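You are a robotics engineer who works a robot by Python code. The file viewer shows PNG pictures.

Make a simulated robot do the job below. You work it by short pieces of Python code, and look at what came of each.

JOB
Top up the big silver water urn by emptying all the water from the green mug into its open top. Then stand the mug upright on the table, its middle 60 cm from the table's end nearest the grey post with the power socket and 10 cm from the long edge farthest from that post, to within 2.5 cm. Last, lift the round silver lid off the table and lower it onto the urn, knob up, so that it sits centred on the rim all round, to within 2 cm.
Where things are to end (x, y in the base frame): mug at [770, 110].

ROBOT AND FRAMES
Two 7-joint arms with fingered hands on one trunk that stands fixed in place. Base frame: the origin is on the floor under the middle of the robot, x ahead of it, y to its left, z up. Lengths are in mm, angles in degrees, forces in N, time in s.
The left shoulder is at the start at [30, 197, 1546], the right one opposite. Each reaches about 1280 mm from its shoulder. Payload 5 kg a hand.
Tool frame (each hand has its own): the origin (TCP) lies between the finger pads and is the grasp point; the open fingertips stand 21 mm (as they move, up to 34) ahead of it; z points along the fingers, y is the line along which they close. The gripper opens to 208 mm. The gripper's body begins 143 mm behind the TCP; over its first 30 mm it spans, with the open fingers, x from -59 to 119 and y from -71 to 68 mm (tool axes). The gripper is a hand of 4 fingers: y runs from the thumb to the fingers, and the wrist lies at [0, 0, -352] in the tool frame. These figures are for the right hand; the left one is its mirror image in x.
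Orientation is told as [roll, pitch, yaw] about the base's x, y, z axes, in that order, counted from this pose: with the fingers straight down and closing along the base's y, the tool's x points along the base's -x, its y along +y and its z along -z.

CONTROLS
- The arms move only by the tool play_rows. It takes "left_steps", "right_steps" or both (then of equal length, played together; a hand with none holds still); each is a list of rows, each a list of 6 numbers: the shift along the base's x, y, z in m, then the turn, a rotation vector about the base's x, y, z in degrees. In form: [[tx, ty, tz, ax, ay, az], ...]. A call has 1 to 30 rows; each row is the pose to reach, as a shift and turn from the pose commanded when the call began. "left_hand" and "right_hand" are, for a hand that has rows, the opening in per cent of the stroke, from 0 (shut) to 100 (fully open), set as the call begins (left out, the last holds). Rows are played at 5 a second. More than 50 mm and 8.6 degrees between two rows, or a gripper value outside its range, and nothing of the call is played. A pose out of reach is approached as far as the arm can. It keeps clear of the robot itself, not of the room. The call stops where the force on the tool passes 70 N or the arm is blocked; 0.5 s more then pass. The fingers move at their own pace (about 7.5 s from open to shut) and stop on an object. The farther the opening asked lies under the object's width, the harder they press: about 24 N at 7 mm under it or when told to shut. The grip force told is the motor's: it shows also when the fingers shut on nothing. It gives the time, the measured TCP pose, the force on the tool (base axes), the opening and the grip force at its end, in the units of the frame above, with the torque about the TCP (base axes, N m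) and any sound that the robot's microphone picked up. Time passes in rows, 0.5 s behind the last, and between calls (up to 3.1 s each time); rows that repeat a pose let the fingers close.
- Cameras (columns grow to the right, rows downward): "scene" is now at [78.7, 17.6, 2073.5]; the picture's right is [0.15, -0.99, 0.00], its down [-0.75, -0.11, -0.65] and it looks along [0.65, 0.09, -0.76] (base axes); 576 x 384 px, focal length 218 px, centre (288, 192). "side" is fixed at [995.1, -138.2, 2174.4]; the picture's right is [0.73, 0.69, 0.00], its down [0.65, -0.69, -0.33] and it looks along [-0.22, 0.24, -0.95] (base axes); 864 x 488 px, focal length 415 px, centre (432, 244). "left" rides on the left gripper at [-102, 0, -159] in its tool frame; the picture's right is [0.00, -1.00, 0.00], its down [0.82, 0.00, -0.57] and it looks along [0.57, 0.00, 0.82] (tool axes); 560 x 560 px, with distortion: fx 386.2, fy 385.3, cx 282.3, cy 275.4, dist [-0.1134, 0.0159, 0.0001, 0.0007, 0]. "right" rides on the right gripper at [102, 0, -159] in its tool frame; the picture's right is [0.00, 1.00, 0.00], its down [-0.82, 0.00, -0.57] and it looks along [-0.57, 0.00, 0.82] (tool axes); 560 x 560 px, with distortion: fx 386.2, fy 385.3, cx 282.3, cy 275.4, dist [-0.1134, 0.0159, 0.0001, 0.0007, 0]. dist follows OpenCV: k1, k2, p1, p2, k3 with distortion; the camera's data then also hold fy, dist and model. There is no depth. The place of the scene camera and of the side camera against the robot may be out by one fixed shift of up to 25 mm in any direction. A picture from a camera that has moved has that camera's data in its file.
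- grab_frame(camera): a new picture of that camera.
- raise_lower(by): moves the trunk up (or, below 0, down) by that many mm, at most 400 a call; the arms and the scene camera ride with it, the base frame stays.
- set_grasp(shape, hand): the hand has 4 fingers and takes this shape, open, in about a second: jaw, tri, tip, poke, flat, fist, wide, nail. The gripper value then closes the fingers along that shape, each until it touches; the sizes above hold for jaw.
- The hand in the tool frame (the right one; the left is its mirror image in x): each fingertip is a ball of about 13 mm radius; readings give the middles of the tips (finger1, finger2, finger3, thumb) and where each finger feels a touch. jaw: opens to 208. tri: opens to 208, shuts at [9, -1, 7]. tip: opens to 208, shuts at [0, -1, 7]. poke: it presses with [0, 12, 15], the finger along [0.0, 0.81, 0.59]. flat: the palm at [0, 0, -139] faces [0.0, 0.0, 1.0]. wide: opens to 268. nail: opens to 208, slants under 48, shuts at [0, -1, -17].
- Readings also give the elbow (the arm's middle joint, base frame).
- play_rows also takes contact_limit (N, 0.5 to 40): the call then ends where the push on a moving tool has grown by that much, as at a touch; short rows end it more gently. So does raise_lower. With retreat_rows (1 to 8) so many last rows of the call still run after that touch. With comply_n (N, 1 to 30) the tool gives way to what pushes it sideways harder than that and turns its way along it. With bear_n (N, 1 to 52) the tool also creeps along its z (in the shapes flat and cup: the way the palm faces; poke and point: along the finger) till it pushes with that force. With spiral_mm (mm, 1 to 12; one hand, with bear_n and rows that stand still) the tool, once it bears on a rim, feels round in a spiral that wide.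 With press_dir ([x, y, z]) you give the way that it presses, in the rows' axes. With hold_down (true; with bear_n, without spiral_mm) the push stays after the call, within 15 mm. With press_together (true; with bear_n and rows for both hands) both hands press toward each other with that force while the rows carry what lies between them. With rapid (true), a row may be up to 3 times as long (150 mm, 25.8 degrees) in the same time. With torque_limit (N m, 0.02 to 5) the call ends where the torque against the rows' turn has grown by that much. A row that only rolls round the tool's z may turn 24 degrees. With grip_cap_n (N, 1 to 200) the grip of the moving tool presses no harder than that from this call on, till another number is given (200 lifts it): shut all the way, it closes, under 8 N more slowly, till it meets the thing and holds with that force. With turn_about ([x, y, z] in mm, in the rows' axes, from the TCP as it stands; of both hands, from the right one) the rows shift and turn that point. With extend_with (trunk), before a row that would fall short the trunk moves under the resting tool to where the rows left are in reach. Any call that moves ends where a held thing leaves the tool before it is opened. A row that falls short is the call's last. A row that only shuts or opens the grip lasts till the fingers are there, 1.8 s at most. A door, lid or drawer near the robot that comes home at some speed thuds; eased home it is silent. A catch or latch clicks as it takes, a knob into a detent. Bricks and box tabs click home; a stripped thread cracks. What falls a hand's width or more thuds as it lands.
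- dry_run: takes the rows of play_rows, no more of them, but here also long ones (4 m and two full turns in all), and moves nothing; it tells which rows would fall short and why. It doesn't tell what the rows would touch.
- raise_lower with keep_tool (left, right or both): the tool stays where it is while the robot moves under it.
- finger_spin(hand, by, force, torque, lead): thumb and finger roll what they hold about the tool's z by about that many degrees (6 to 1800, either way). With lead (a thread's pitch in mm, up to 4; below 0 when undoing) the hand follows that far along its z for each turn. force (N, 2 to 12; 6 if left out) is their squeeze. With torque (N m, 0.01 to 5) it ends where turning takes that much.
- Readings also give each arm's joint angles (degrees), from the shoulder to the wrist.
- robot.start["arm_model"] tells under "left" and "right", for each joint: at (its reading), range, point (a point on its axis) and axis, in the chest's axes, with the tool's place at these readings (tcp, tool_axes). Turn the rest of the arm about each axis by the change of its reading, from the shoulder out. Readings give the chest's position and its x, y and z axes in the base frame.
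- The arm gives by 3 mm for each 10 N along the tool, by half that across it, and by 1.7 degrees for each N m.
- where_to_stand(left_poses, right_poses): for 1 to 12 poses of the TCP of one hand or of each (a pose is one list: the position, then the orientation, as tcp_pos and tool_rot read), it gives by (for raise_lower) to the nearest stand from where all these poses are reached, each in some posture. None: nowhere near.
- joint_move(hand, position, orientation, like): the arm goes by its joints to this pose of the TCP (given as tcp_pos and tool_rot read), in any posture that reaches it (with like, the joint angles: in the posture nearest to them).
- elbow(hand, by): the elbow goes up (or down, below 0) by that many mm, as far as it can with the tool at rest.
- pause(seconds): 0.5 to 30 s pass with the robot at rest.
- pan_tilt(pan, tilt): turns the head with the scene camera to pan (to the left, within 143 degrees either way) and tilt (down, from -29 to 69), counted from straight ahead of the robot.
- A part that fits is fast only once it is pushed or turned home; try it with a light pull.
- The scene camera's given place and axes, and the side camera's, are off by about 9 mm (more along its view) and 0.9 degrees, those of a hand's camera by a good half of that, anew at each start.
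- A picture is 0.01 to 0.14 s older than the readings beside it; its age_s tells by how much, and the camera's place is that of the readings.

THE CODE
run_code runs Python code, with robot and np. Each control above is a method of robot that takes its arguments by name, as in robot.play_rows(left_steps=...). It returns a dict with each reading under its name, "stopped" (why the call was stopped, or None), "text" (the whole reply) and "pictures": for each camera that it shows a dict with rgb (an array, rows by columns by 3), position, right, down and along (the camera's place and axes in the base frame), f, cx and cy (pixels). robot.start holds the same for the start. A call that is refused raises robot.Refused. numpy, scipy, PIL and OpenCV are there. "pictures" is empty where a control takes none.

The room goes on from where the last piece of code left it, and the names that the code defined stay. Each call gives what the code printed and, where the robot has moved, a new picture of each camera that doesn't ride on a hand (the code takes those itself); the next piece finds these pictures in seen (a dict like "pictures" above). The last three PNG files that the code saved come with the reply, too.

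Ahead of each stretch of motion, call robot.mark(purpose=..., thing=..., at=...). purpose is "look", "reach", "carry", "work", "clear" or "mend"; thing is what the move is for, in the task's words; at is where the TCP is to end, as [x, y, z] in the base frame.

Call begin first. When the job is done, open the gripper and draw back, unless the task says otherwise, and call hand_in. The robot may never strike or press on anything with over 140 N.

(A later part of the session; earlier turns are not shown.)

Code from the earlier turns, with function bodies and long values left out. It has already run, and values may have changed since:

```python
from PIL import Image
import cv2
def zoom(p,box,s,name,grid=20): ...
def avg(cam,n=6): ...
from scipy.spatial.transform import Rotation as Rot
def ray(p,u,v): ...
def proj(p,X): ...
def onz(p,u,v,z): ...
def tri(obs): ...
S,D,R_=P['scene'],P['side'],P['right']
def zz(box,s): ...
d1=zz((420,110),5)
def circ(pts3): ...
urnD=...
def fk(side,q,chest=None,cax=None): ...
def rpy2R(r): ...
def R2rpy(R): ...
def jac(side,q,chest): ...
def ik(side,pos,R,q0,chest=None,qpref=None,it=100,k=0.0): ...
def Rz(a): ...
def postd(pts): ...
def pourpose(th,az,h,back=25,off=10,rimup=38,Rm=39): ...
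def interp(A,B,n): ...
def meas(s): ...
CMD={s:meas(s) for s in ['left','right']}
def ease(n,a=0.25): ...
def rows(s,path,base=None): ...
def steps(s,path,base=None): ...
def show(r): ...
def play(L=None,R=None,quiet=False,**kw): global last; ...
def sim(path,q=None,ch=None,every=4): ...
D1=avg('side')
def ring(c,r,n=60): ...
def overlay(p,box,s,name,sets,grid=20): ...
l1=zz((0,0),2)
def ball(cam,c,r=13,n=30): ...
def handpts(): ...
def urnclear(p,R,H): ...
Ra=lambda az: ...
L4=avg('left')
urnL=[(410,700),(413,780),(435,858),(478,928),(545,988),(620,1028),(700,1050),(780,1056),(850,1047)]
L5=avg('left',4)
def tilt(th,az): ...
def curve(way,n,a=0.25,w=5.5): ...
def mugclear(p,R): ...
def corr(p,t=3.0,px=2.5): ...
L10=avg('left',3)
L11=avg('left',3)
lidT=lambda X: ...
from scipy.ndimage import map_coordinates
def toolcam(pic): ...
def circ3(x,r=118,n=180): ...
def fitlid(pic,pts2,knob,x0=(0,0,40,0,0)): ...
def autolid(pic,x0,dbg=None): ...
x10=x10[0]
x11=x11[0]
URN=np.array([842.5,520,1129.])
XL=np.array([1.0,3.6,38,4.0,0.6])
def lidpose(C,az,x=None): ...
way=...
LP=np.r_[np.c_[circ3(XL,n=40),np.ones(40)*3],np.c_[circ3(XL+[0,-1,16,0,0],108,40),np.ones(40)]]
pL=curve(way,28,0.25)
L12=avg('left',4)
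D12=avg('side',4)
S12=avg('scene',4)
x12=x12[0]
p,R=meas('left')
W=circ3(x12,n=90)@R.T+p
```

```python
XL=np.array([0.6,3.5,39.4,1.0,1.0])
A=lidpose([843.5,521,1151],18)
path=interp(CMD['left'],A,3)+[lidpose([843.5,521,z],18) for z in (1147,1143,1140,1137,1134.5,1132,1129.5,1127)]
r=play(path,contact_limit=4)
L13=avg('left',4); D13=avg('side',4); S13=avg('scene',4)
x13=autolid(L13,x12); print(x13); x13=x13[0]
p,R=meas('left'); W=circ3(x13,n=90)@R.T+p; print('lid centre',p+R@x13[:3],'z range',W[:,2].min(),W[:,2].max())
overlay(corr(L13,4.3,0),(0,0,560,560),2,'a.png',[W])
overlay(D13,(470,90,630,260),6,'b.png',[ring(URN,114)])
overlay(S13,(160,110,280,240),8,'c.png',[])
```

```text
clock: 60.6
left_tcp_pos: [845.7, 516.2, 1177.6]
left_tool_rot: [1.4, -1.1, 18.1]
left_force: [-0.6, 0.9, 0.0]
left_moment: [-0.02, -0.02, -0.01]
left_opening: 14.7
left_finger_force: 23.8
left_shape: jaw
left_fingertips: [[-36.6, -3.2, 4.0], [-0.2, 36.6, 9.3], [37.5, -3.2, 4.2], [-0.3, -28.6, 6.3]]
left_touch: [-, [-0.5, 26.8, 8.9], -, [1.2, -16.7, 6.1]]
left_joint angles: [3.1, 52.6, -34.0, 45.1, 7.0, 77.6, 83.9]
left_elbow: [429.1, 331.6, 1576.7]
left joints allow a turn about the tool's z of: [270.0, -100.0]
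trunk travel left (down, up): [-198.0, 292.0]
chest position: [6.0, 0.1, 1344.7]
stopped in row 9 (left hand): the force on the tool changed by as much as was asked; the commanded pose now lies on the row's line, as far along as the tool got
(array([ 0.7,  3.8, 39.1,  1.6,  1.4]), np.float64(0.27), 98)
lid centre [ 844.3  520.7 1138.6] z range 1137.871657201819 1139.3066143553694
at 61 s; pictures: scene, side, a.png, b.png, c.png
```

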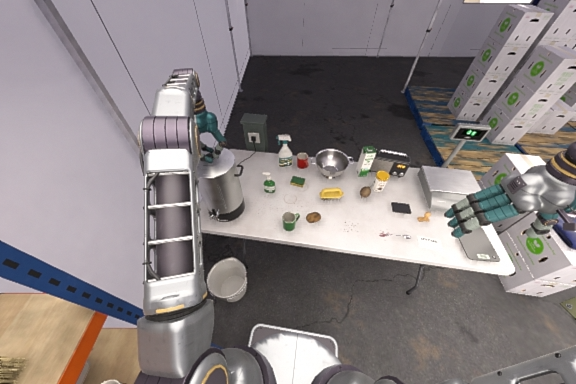

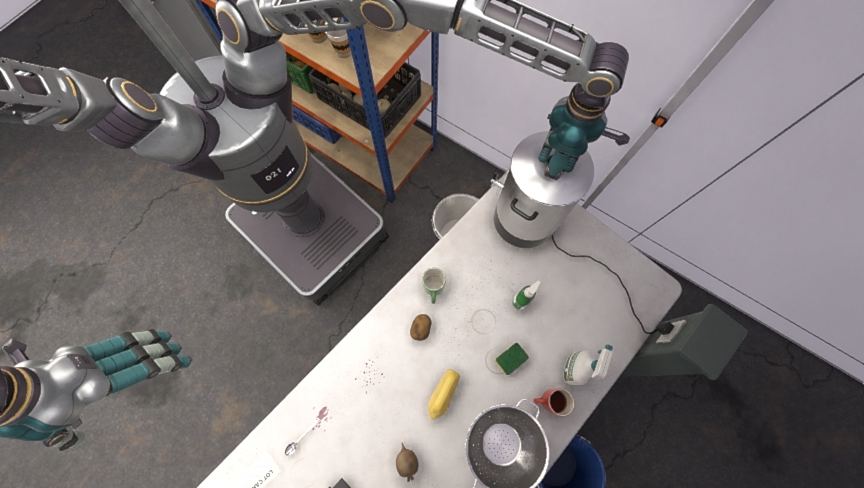

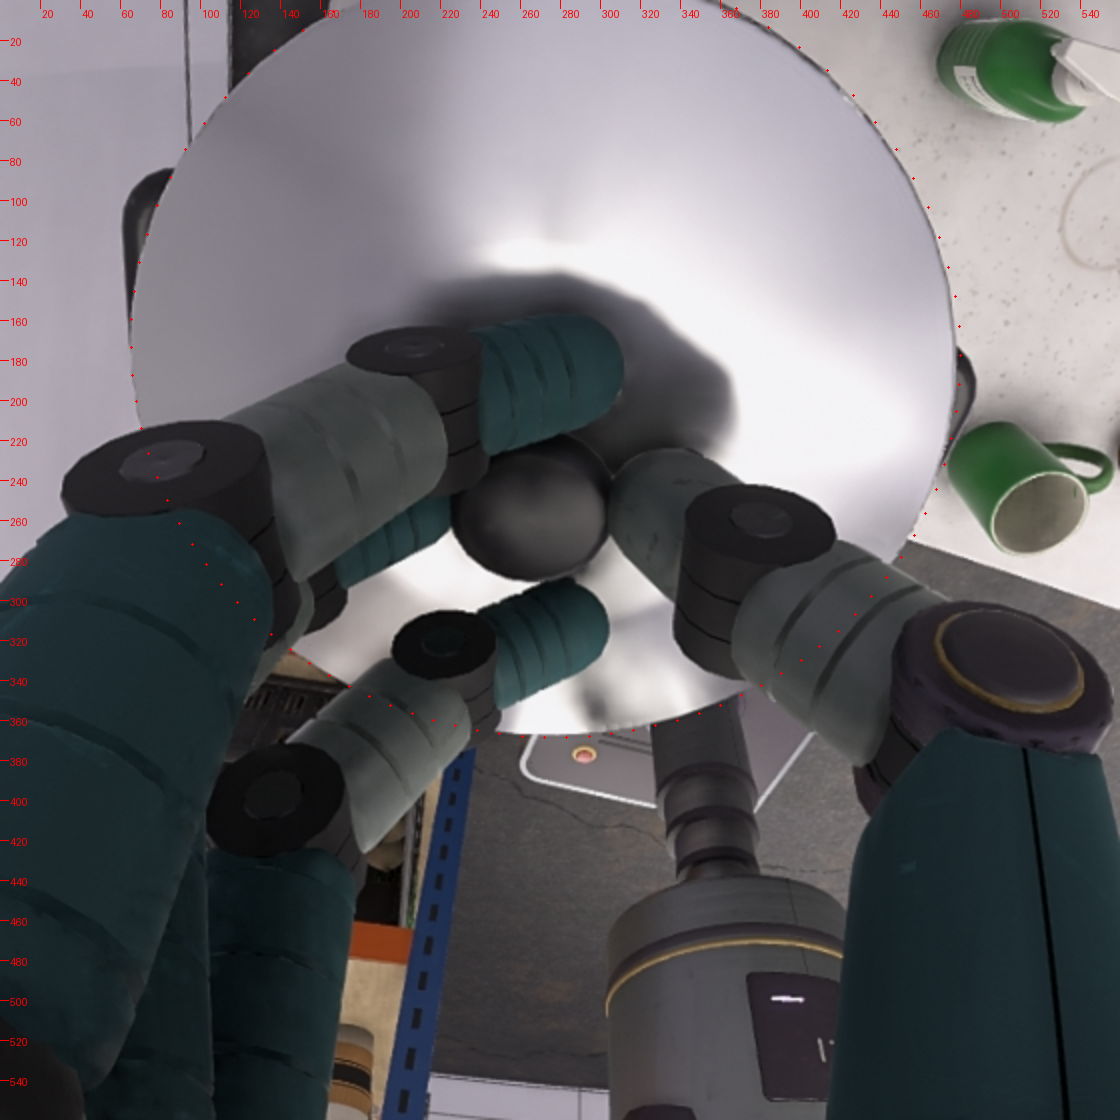

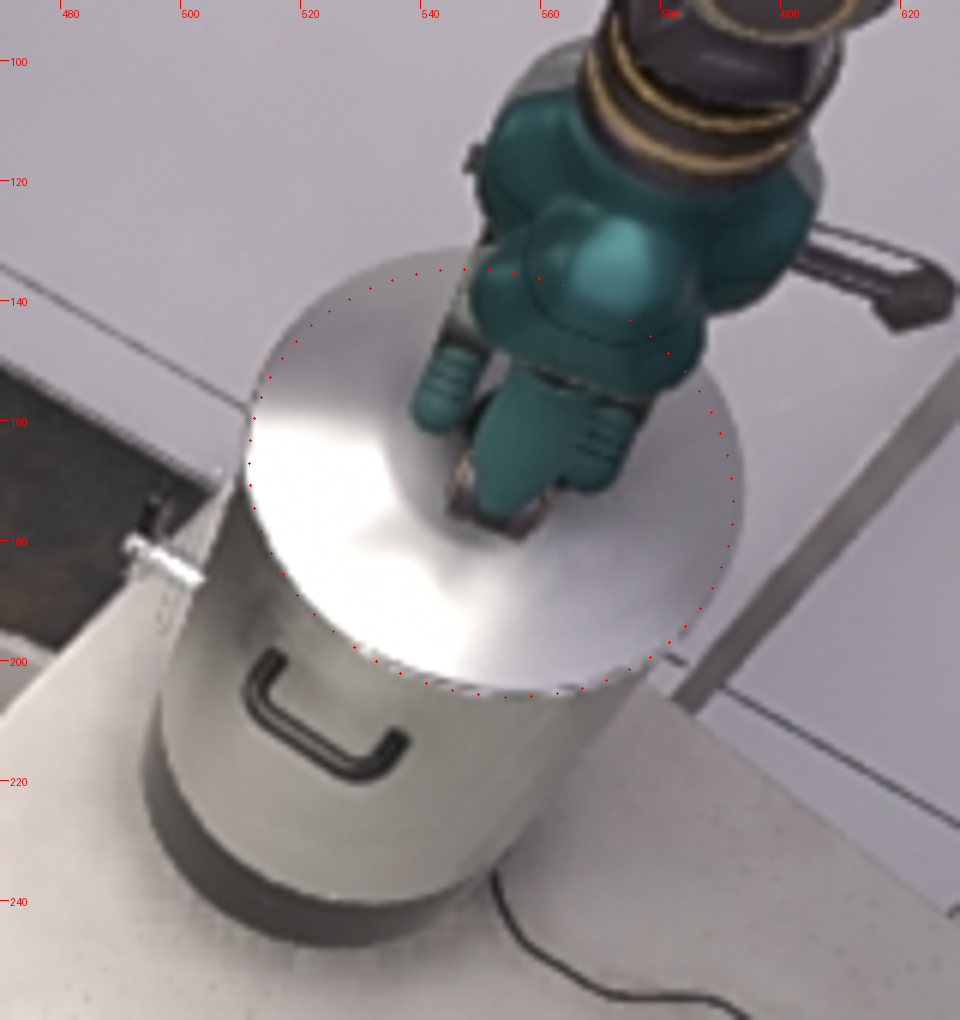

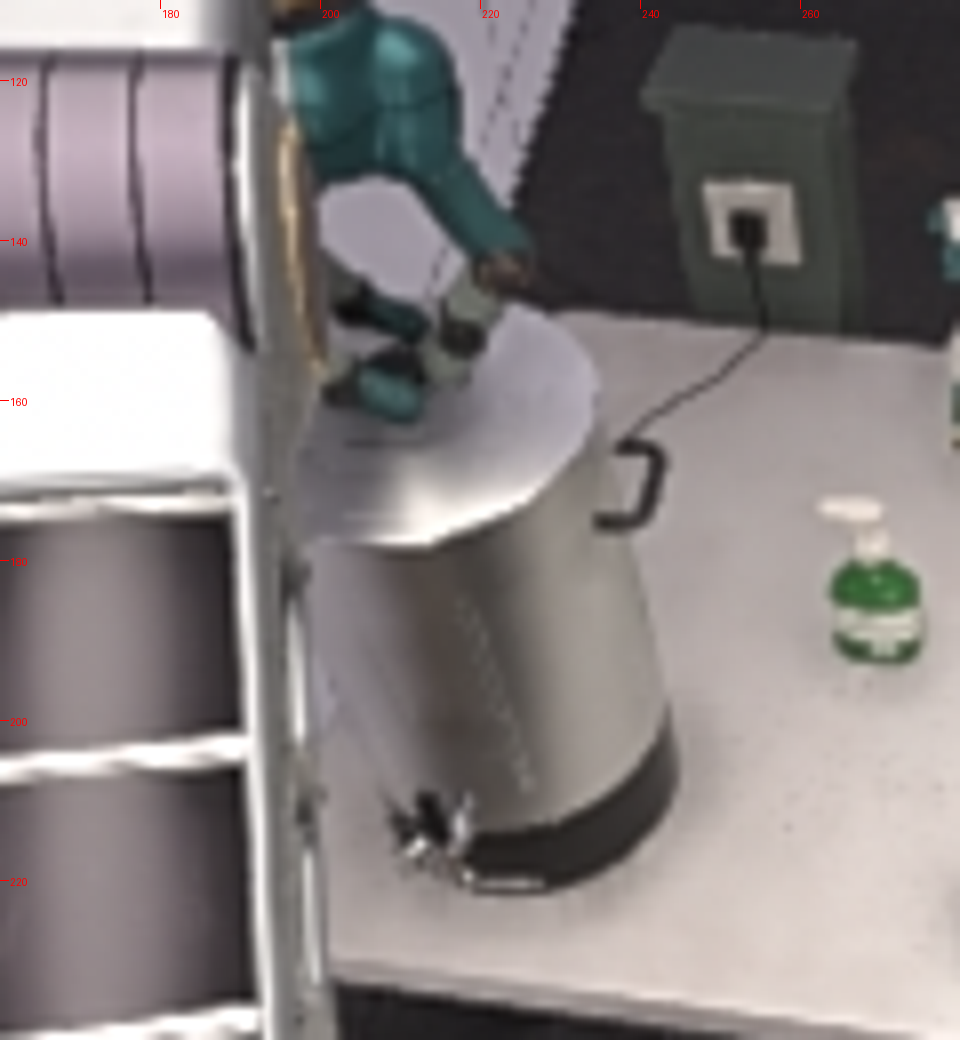

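```python
c,Rc=CMD['left']
END=(np.array([740,340,1290.]),rpy2R([0,-8,10]))
pW=curve([(c,Rc),(c+[-2,-3,45],Rc),(c+[-35,-55,90],rpy2R([0,-3,16])),END],12,0.35)
print(steps('left',pW)); sim(pW,every=3)
dr=robot.dry_run(left_steps=rows('left',pW)); print(dr['text'])
robot.mark(purpose='clear',thing='round silver lid',at=[740,340,1290])
r=play([(c,Rc)]*2,left_hand=32)
if r['left_opening']>50 and r['left_finger_force']<2 and 'every row is in reach' in dr['text']:
    r=play(pW)
L14=avg('left',4); D14=avg('side',6); S14=avg('scene',6)
overlay(D14,(400,100,630,330),5,'a.png',[ring([770,110,838],39)])
overlay(S14,(165,125,325,250),7,'b.png',[])
diff=np.abs(D14['rgb'].astype(int)-D['rgb']).max(2); Image.fromarray(np.clip(diff*4,0,255).astype(np.uint8)).save('c.png')
```

```text
(np.float64(29.7), np.float64(1.6))
0 [ 845.7  516.2 1183.2] [  3.9  53.9 -33.8  42.3   7.2  79.3  84.1] 0.0 elbow [ 435.8  330.1 1566.1] 209
3 [ 834.3  498.7 1245.3] [  0.8  49.5 -34.4  43.9   6.3  82.2  84.5] 0.0 elbow [ 417.2  320.3 1602.5] 211
6 [ 791.1  428.7 1277.7] [-10.7  37.5 -36.   65.8   2.6  71.6  85.8] 0.0 elbow [ 348.5  286.  1694.8] 217
9 [ 750.4  358.5 1289.5] [-21.2  29.1 -37.4  81.6  -2.3  63.1  89.7] 0.0 elbow [ 285.1  266.3 1747.5] 218
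11 [ 740.  340. 1290.] [-23.9  27.3 -37.7  85.2  -3.8  60.9  91.2] 0.0 elbow [ 269.8  262.8 1757.4] 218
every row is in reach
left fingertips at the last pose, as now bent (base frame): [[777.0, 343.0, 1290.0], [735.0, 376.0, 1279.0], [705.0, 331.0, 1280.0], [746.0, 312.0, 1283.0]]
clock: 63.4
left_tcp_pos: [845.2, 515.5, 1175.6]
left_tool_rot: [1.1, -0.9, 18.0]
left_force: [0.9, 0.3, 0.7]
left_mean force: [0.03, 0.16, 0.05]
left_moment: [0.0, -0.02, -0.01]
left_opening: 67.0
left_finger_force: 0.1
left_shape: jaw
left_fingertips: [[-37.3, 45.8, 7.9], [0.0, 46.4, 9.1], [37.7, 46.4, 8.0], [-0.1, -48.7, 7.0]]
left_joint angles: [3.4, 52.7, -33.7, 44.9, 7.3, 77.8, 83.8]
left_elbow: [429.1, 331.9, 1574.0]
left joints allow a turn about the tool's z of: [270.0, -100.0]
trunk travel left (down, up): [-198.0, 292.0]
chest position: [5.9, 0.0, 1344.7]
clock: 67.0
left_tcp_pos: [740.1, 338.0, 1288.2]
left_tool_rot: [-0.2, -7.9, 9.9]
left_force: [0.2, 0.8, -0.2]
left_moment: [-0.04, 0.0, 0.0]
left_opening: 67.0
left_finger_force: 0.1
left_shape: jaw
left_fingertips: [[-37.3, 45.8, 7.9], [0.5, 45.9, 9.5], [37.7, 46.4, 8.0], [-0.1, -48.7, 7.0]]
left_joint angles: [-23.9, 26.3, -37.0, 86.1, -4.5, 60.7, 91.7]
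left_elbow: [265.5, 270.7, 1758.6]
left joints allow a turn about the tool's z of: [280.0, -120.0]
trunk travel left (down, up): [-198.0, 292.0]
chest position: [4.6, -0.9, 1343.6]
at 67 s; pictures: scene, side, a.png, b.png, c.png
```

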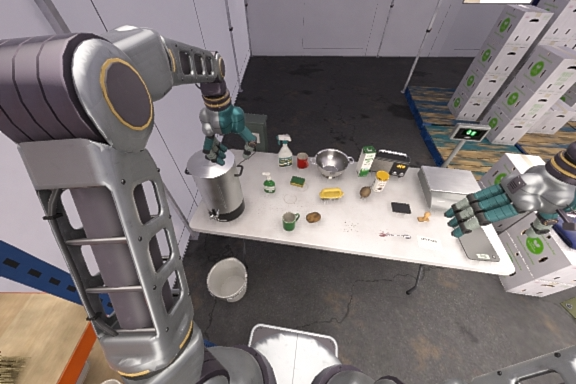

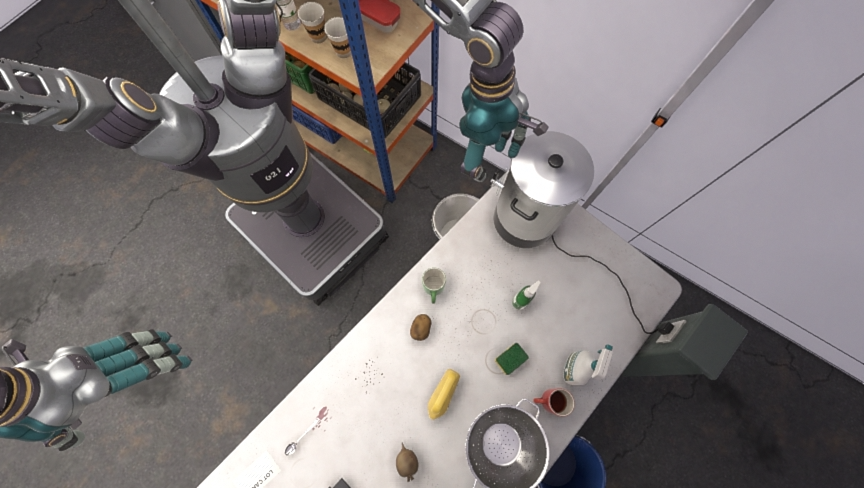

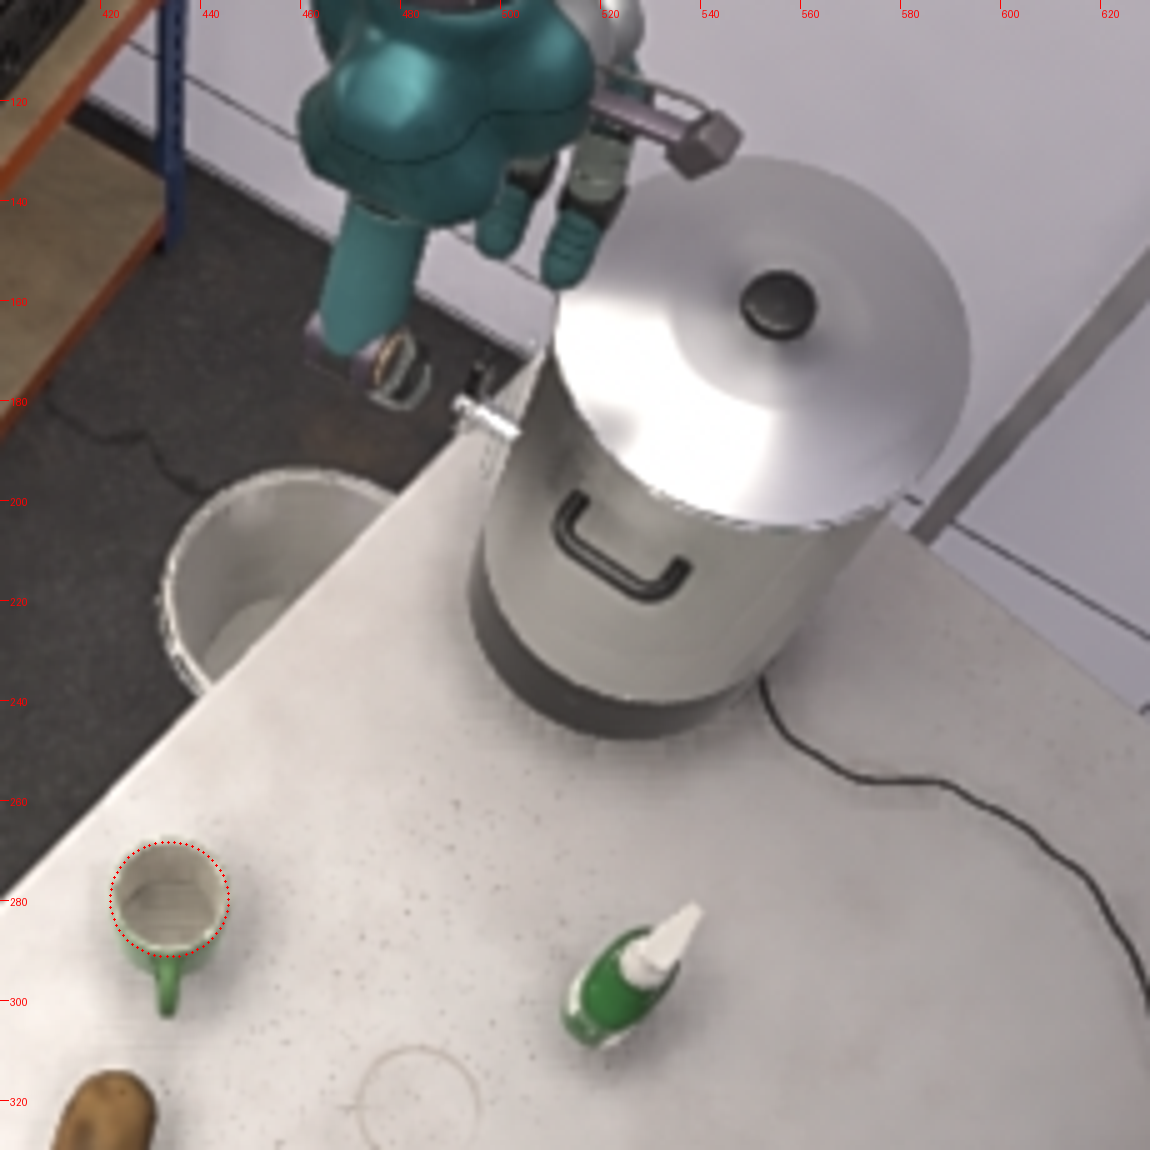

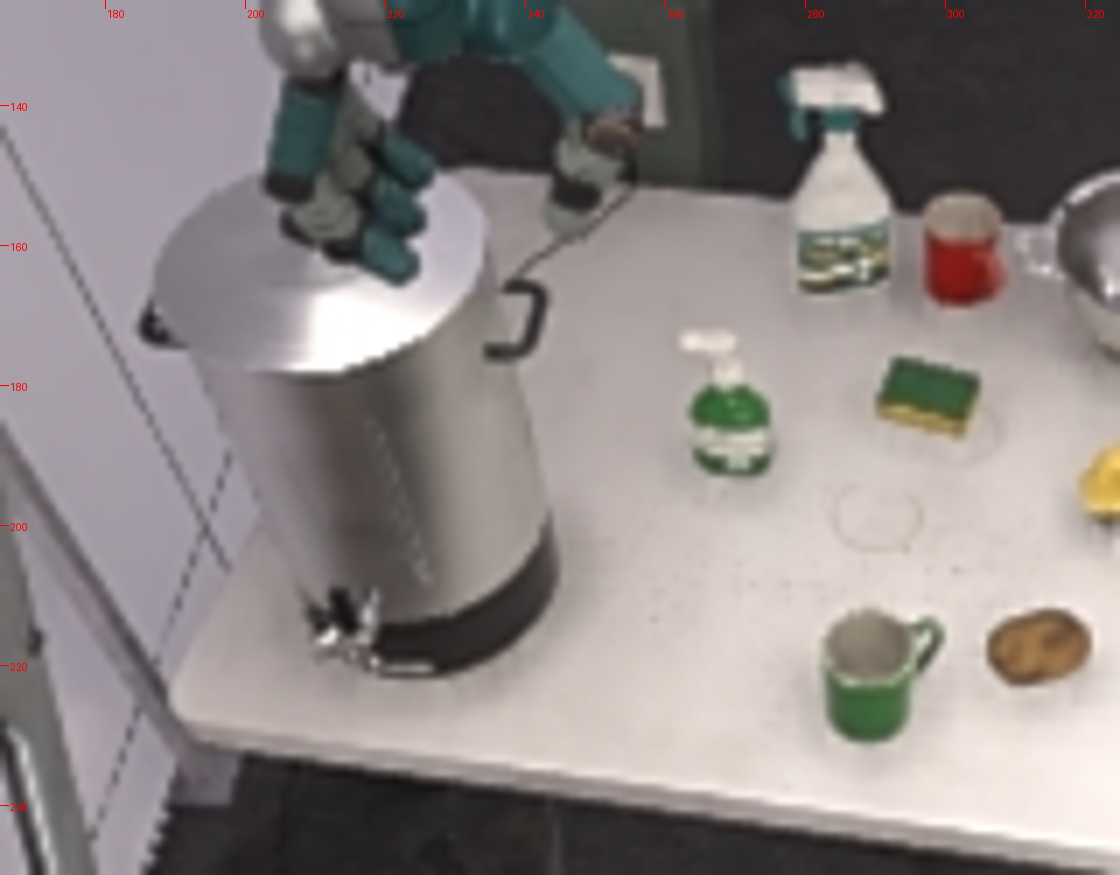

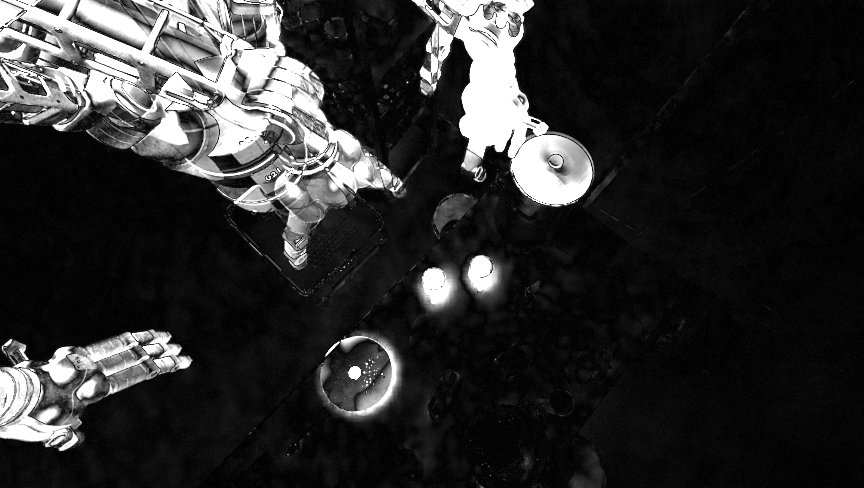

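```python
d4=zz((400,100),5)
print('lid',circ([onz(D14,*d4(*q),1137) for q in [(760,156),(870,187),(945,262),(971,360),(940,460),(870,515),(790,528),(680,502),(590,430),(552,330),(640,183)]]),'rim',circ([onz(D,*d1(*q),1131) for q in urnD]))
m=onz(D14,*d4(169,897),838); print('mug',m,'from end',onz(D,*d1(830,497),742)[1]-m[1],'from edge',m[0]-onz(D,*d1(0,750),742)[0])
Image.fromarray(np.hstack([np.array(zoom(x,(420,170,520,260),5,None)) for x in (D,D1,D14)])).save('a.png')
zoom(L14,(0,0,560,560),2,'b.png')
```

```text
lid [841.2 522.7 118.5   1.3] rim [843.9 521.5 113.6   1. ]
mug [769.  110.8 838. ] from end 606.7697917211785 from edge 101.5494690085435
at 67 s; pictures: a.png, b.png
```

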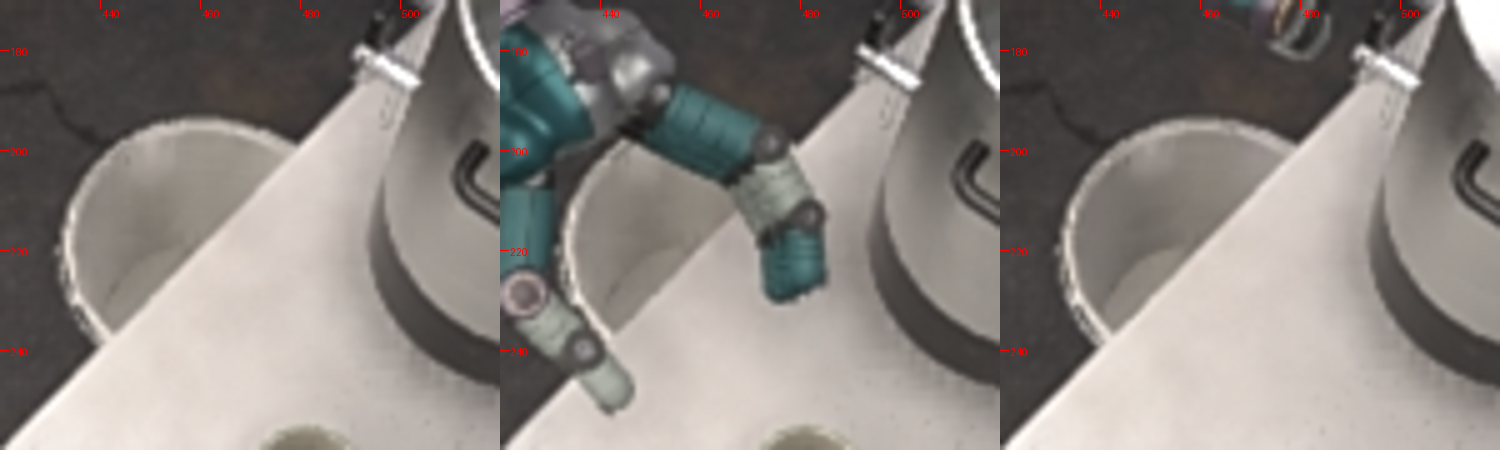

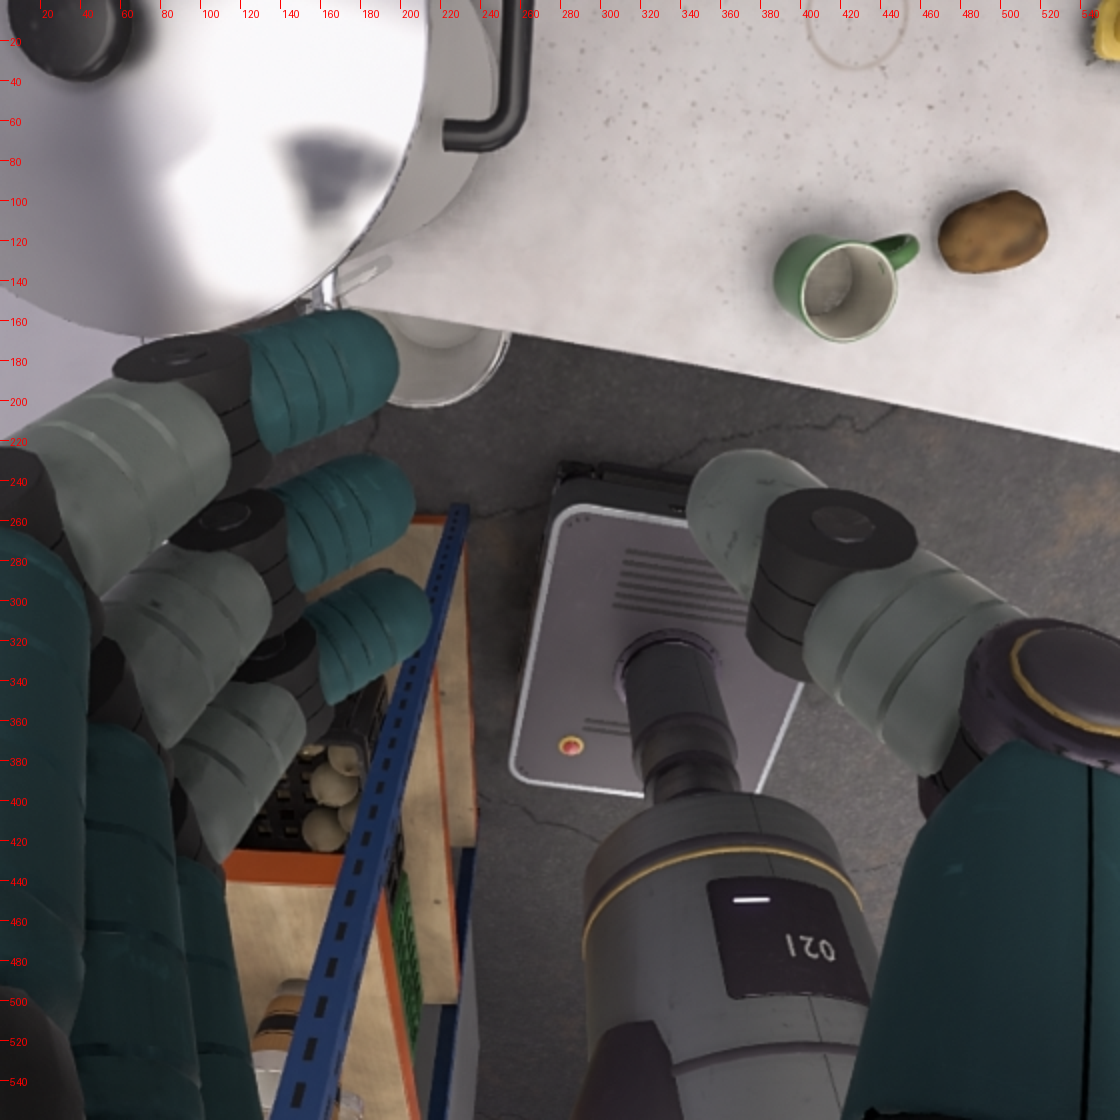

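Request:
hand_in()

```text
Handed in.
```

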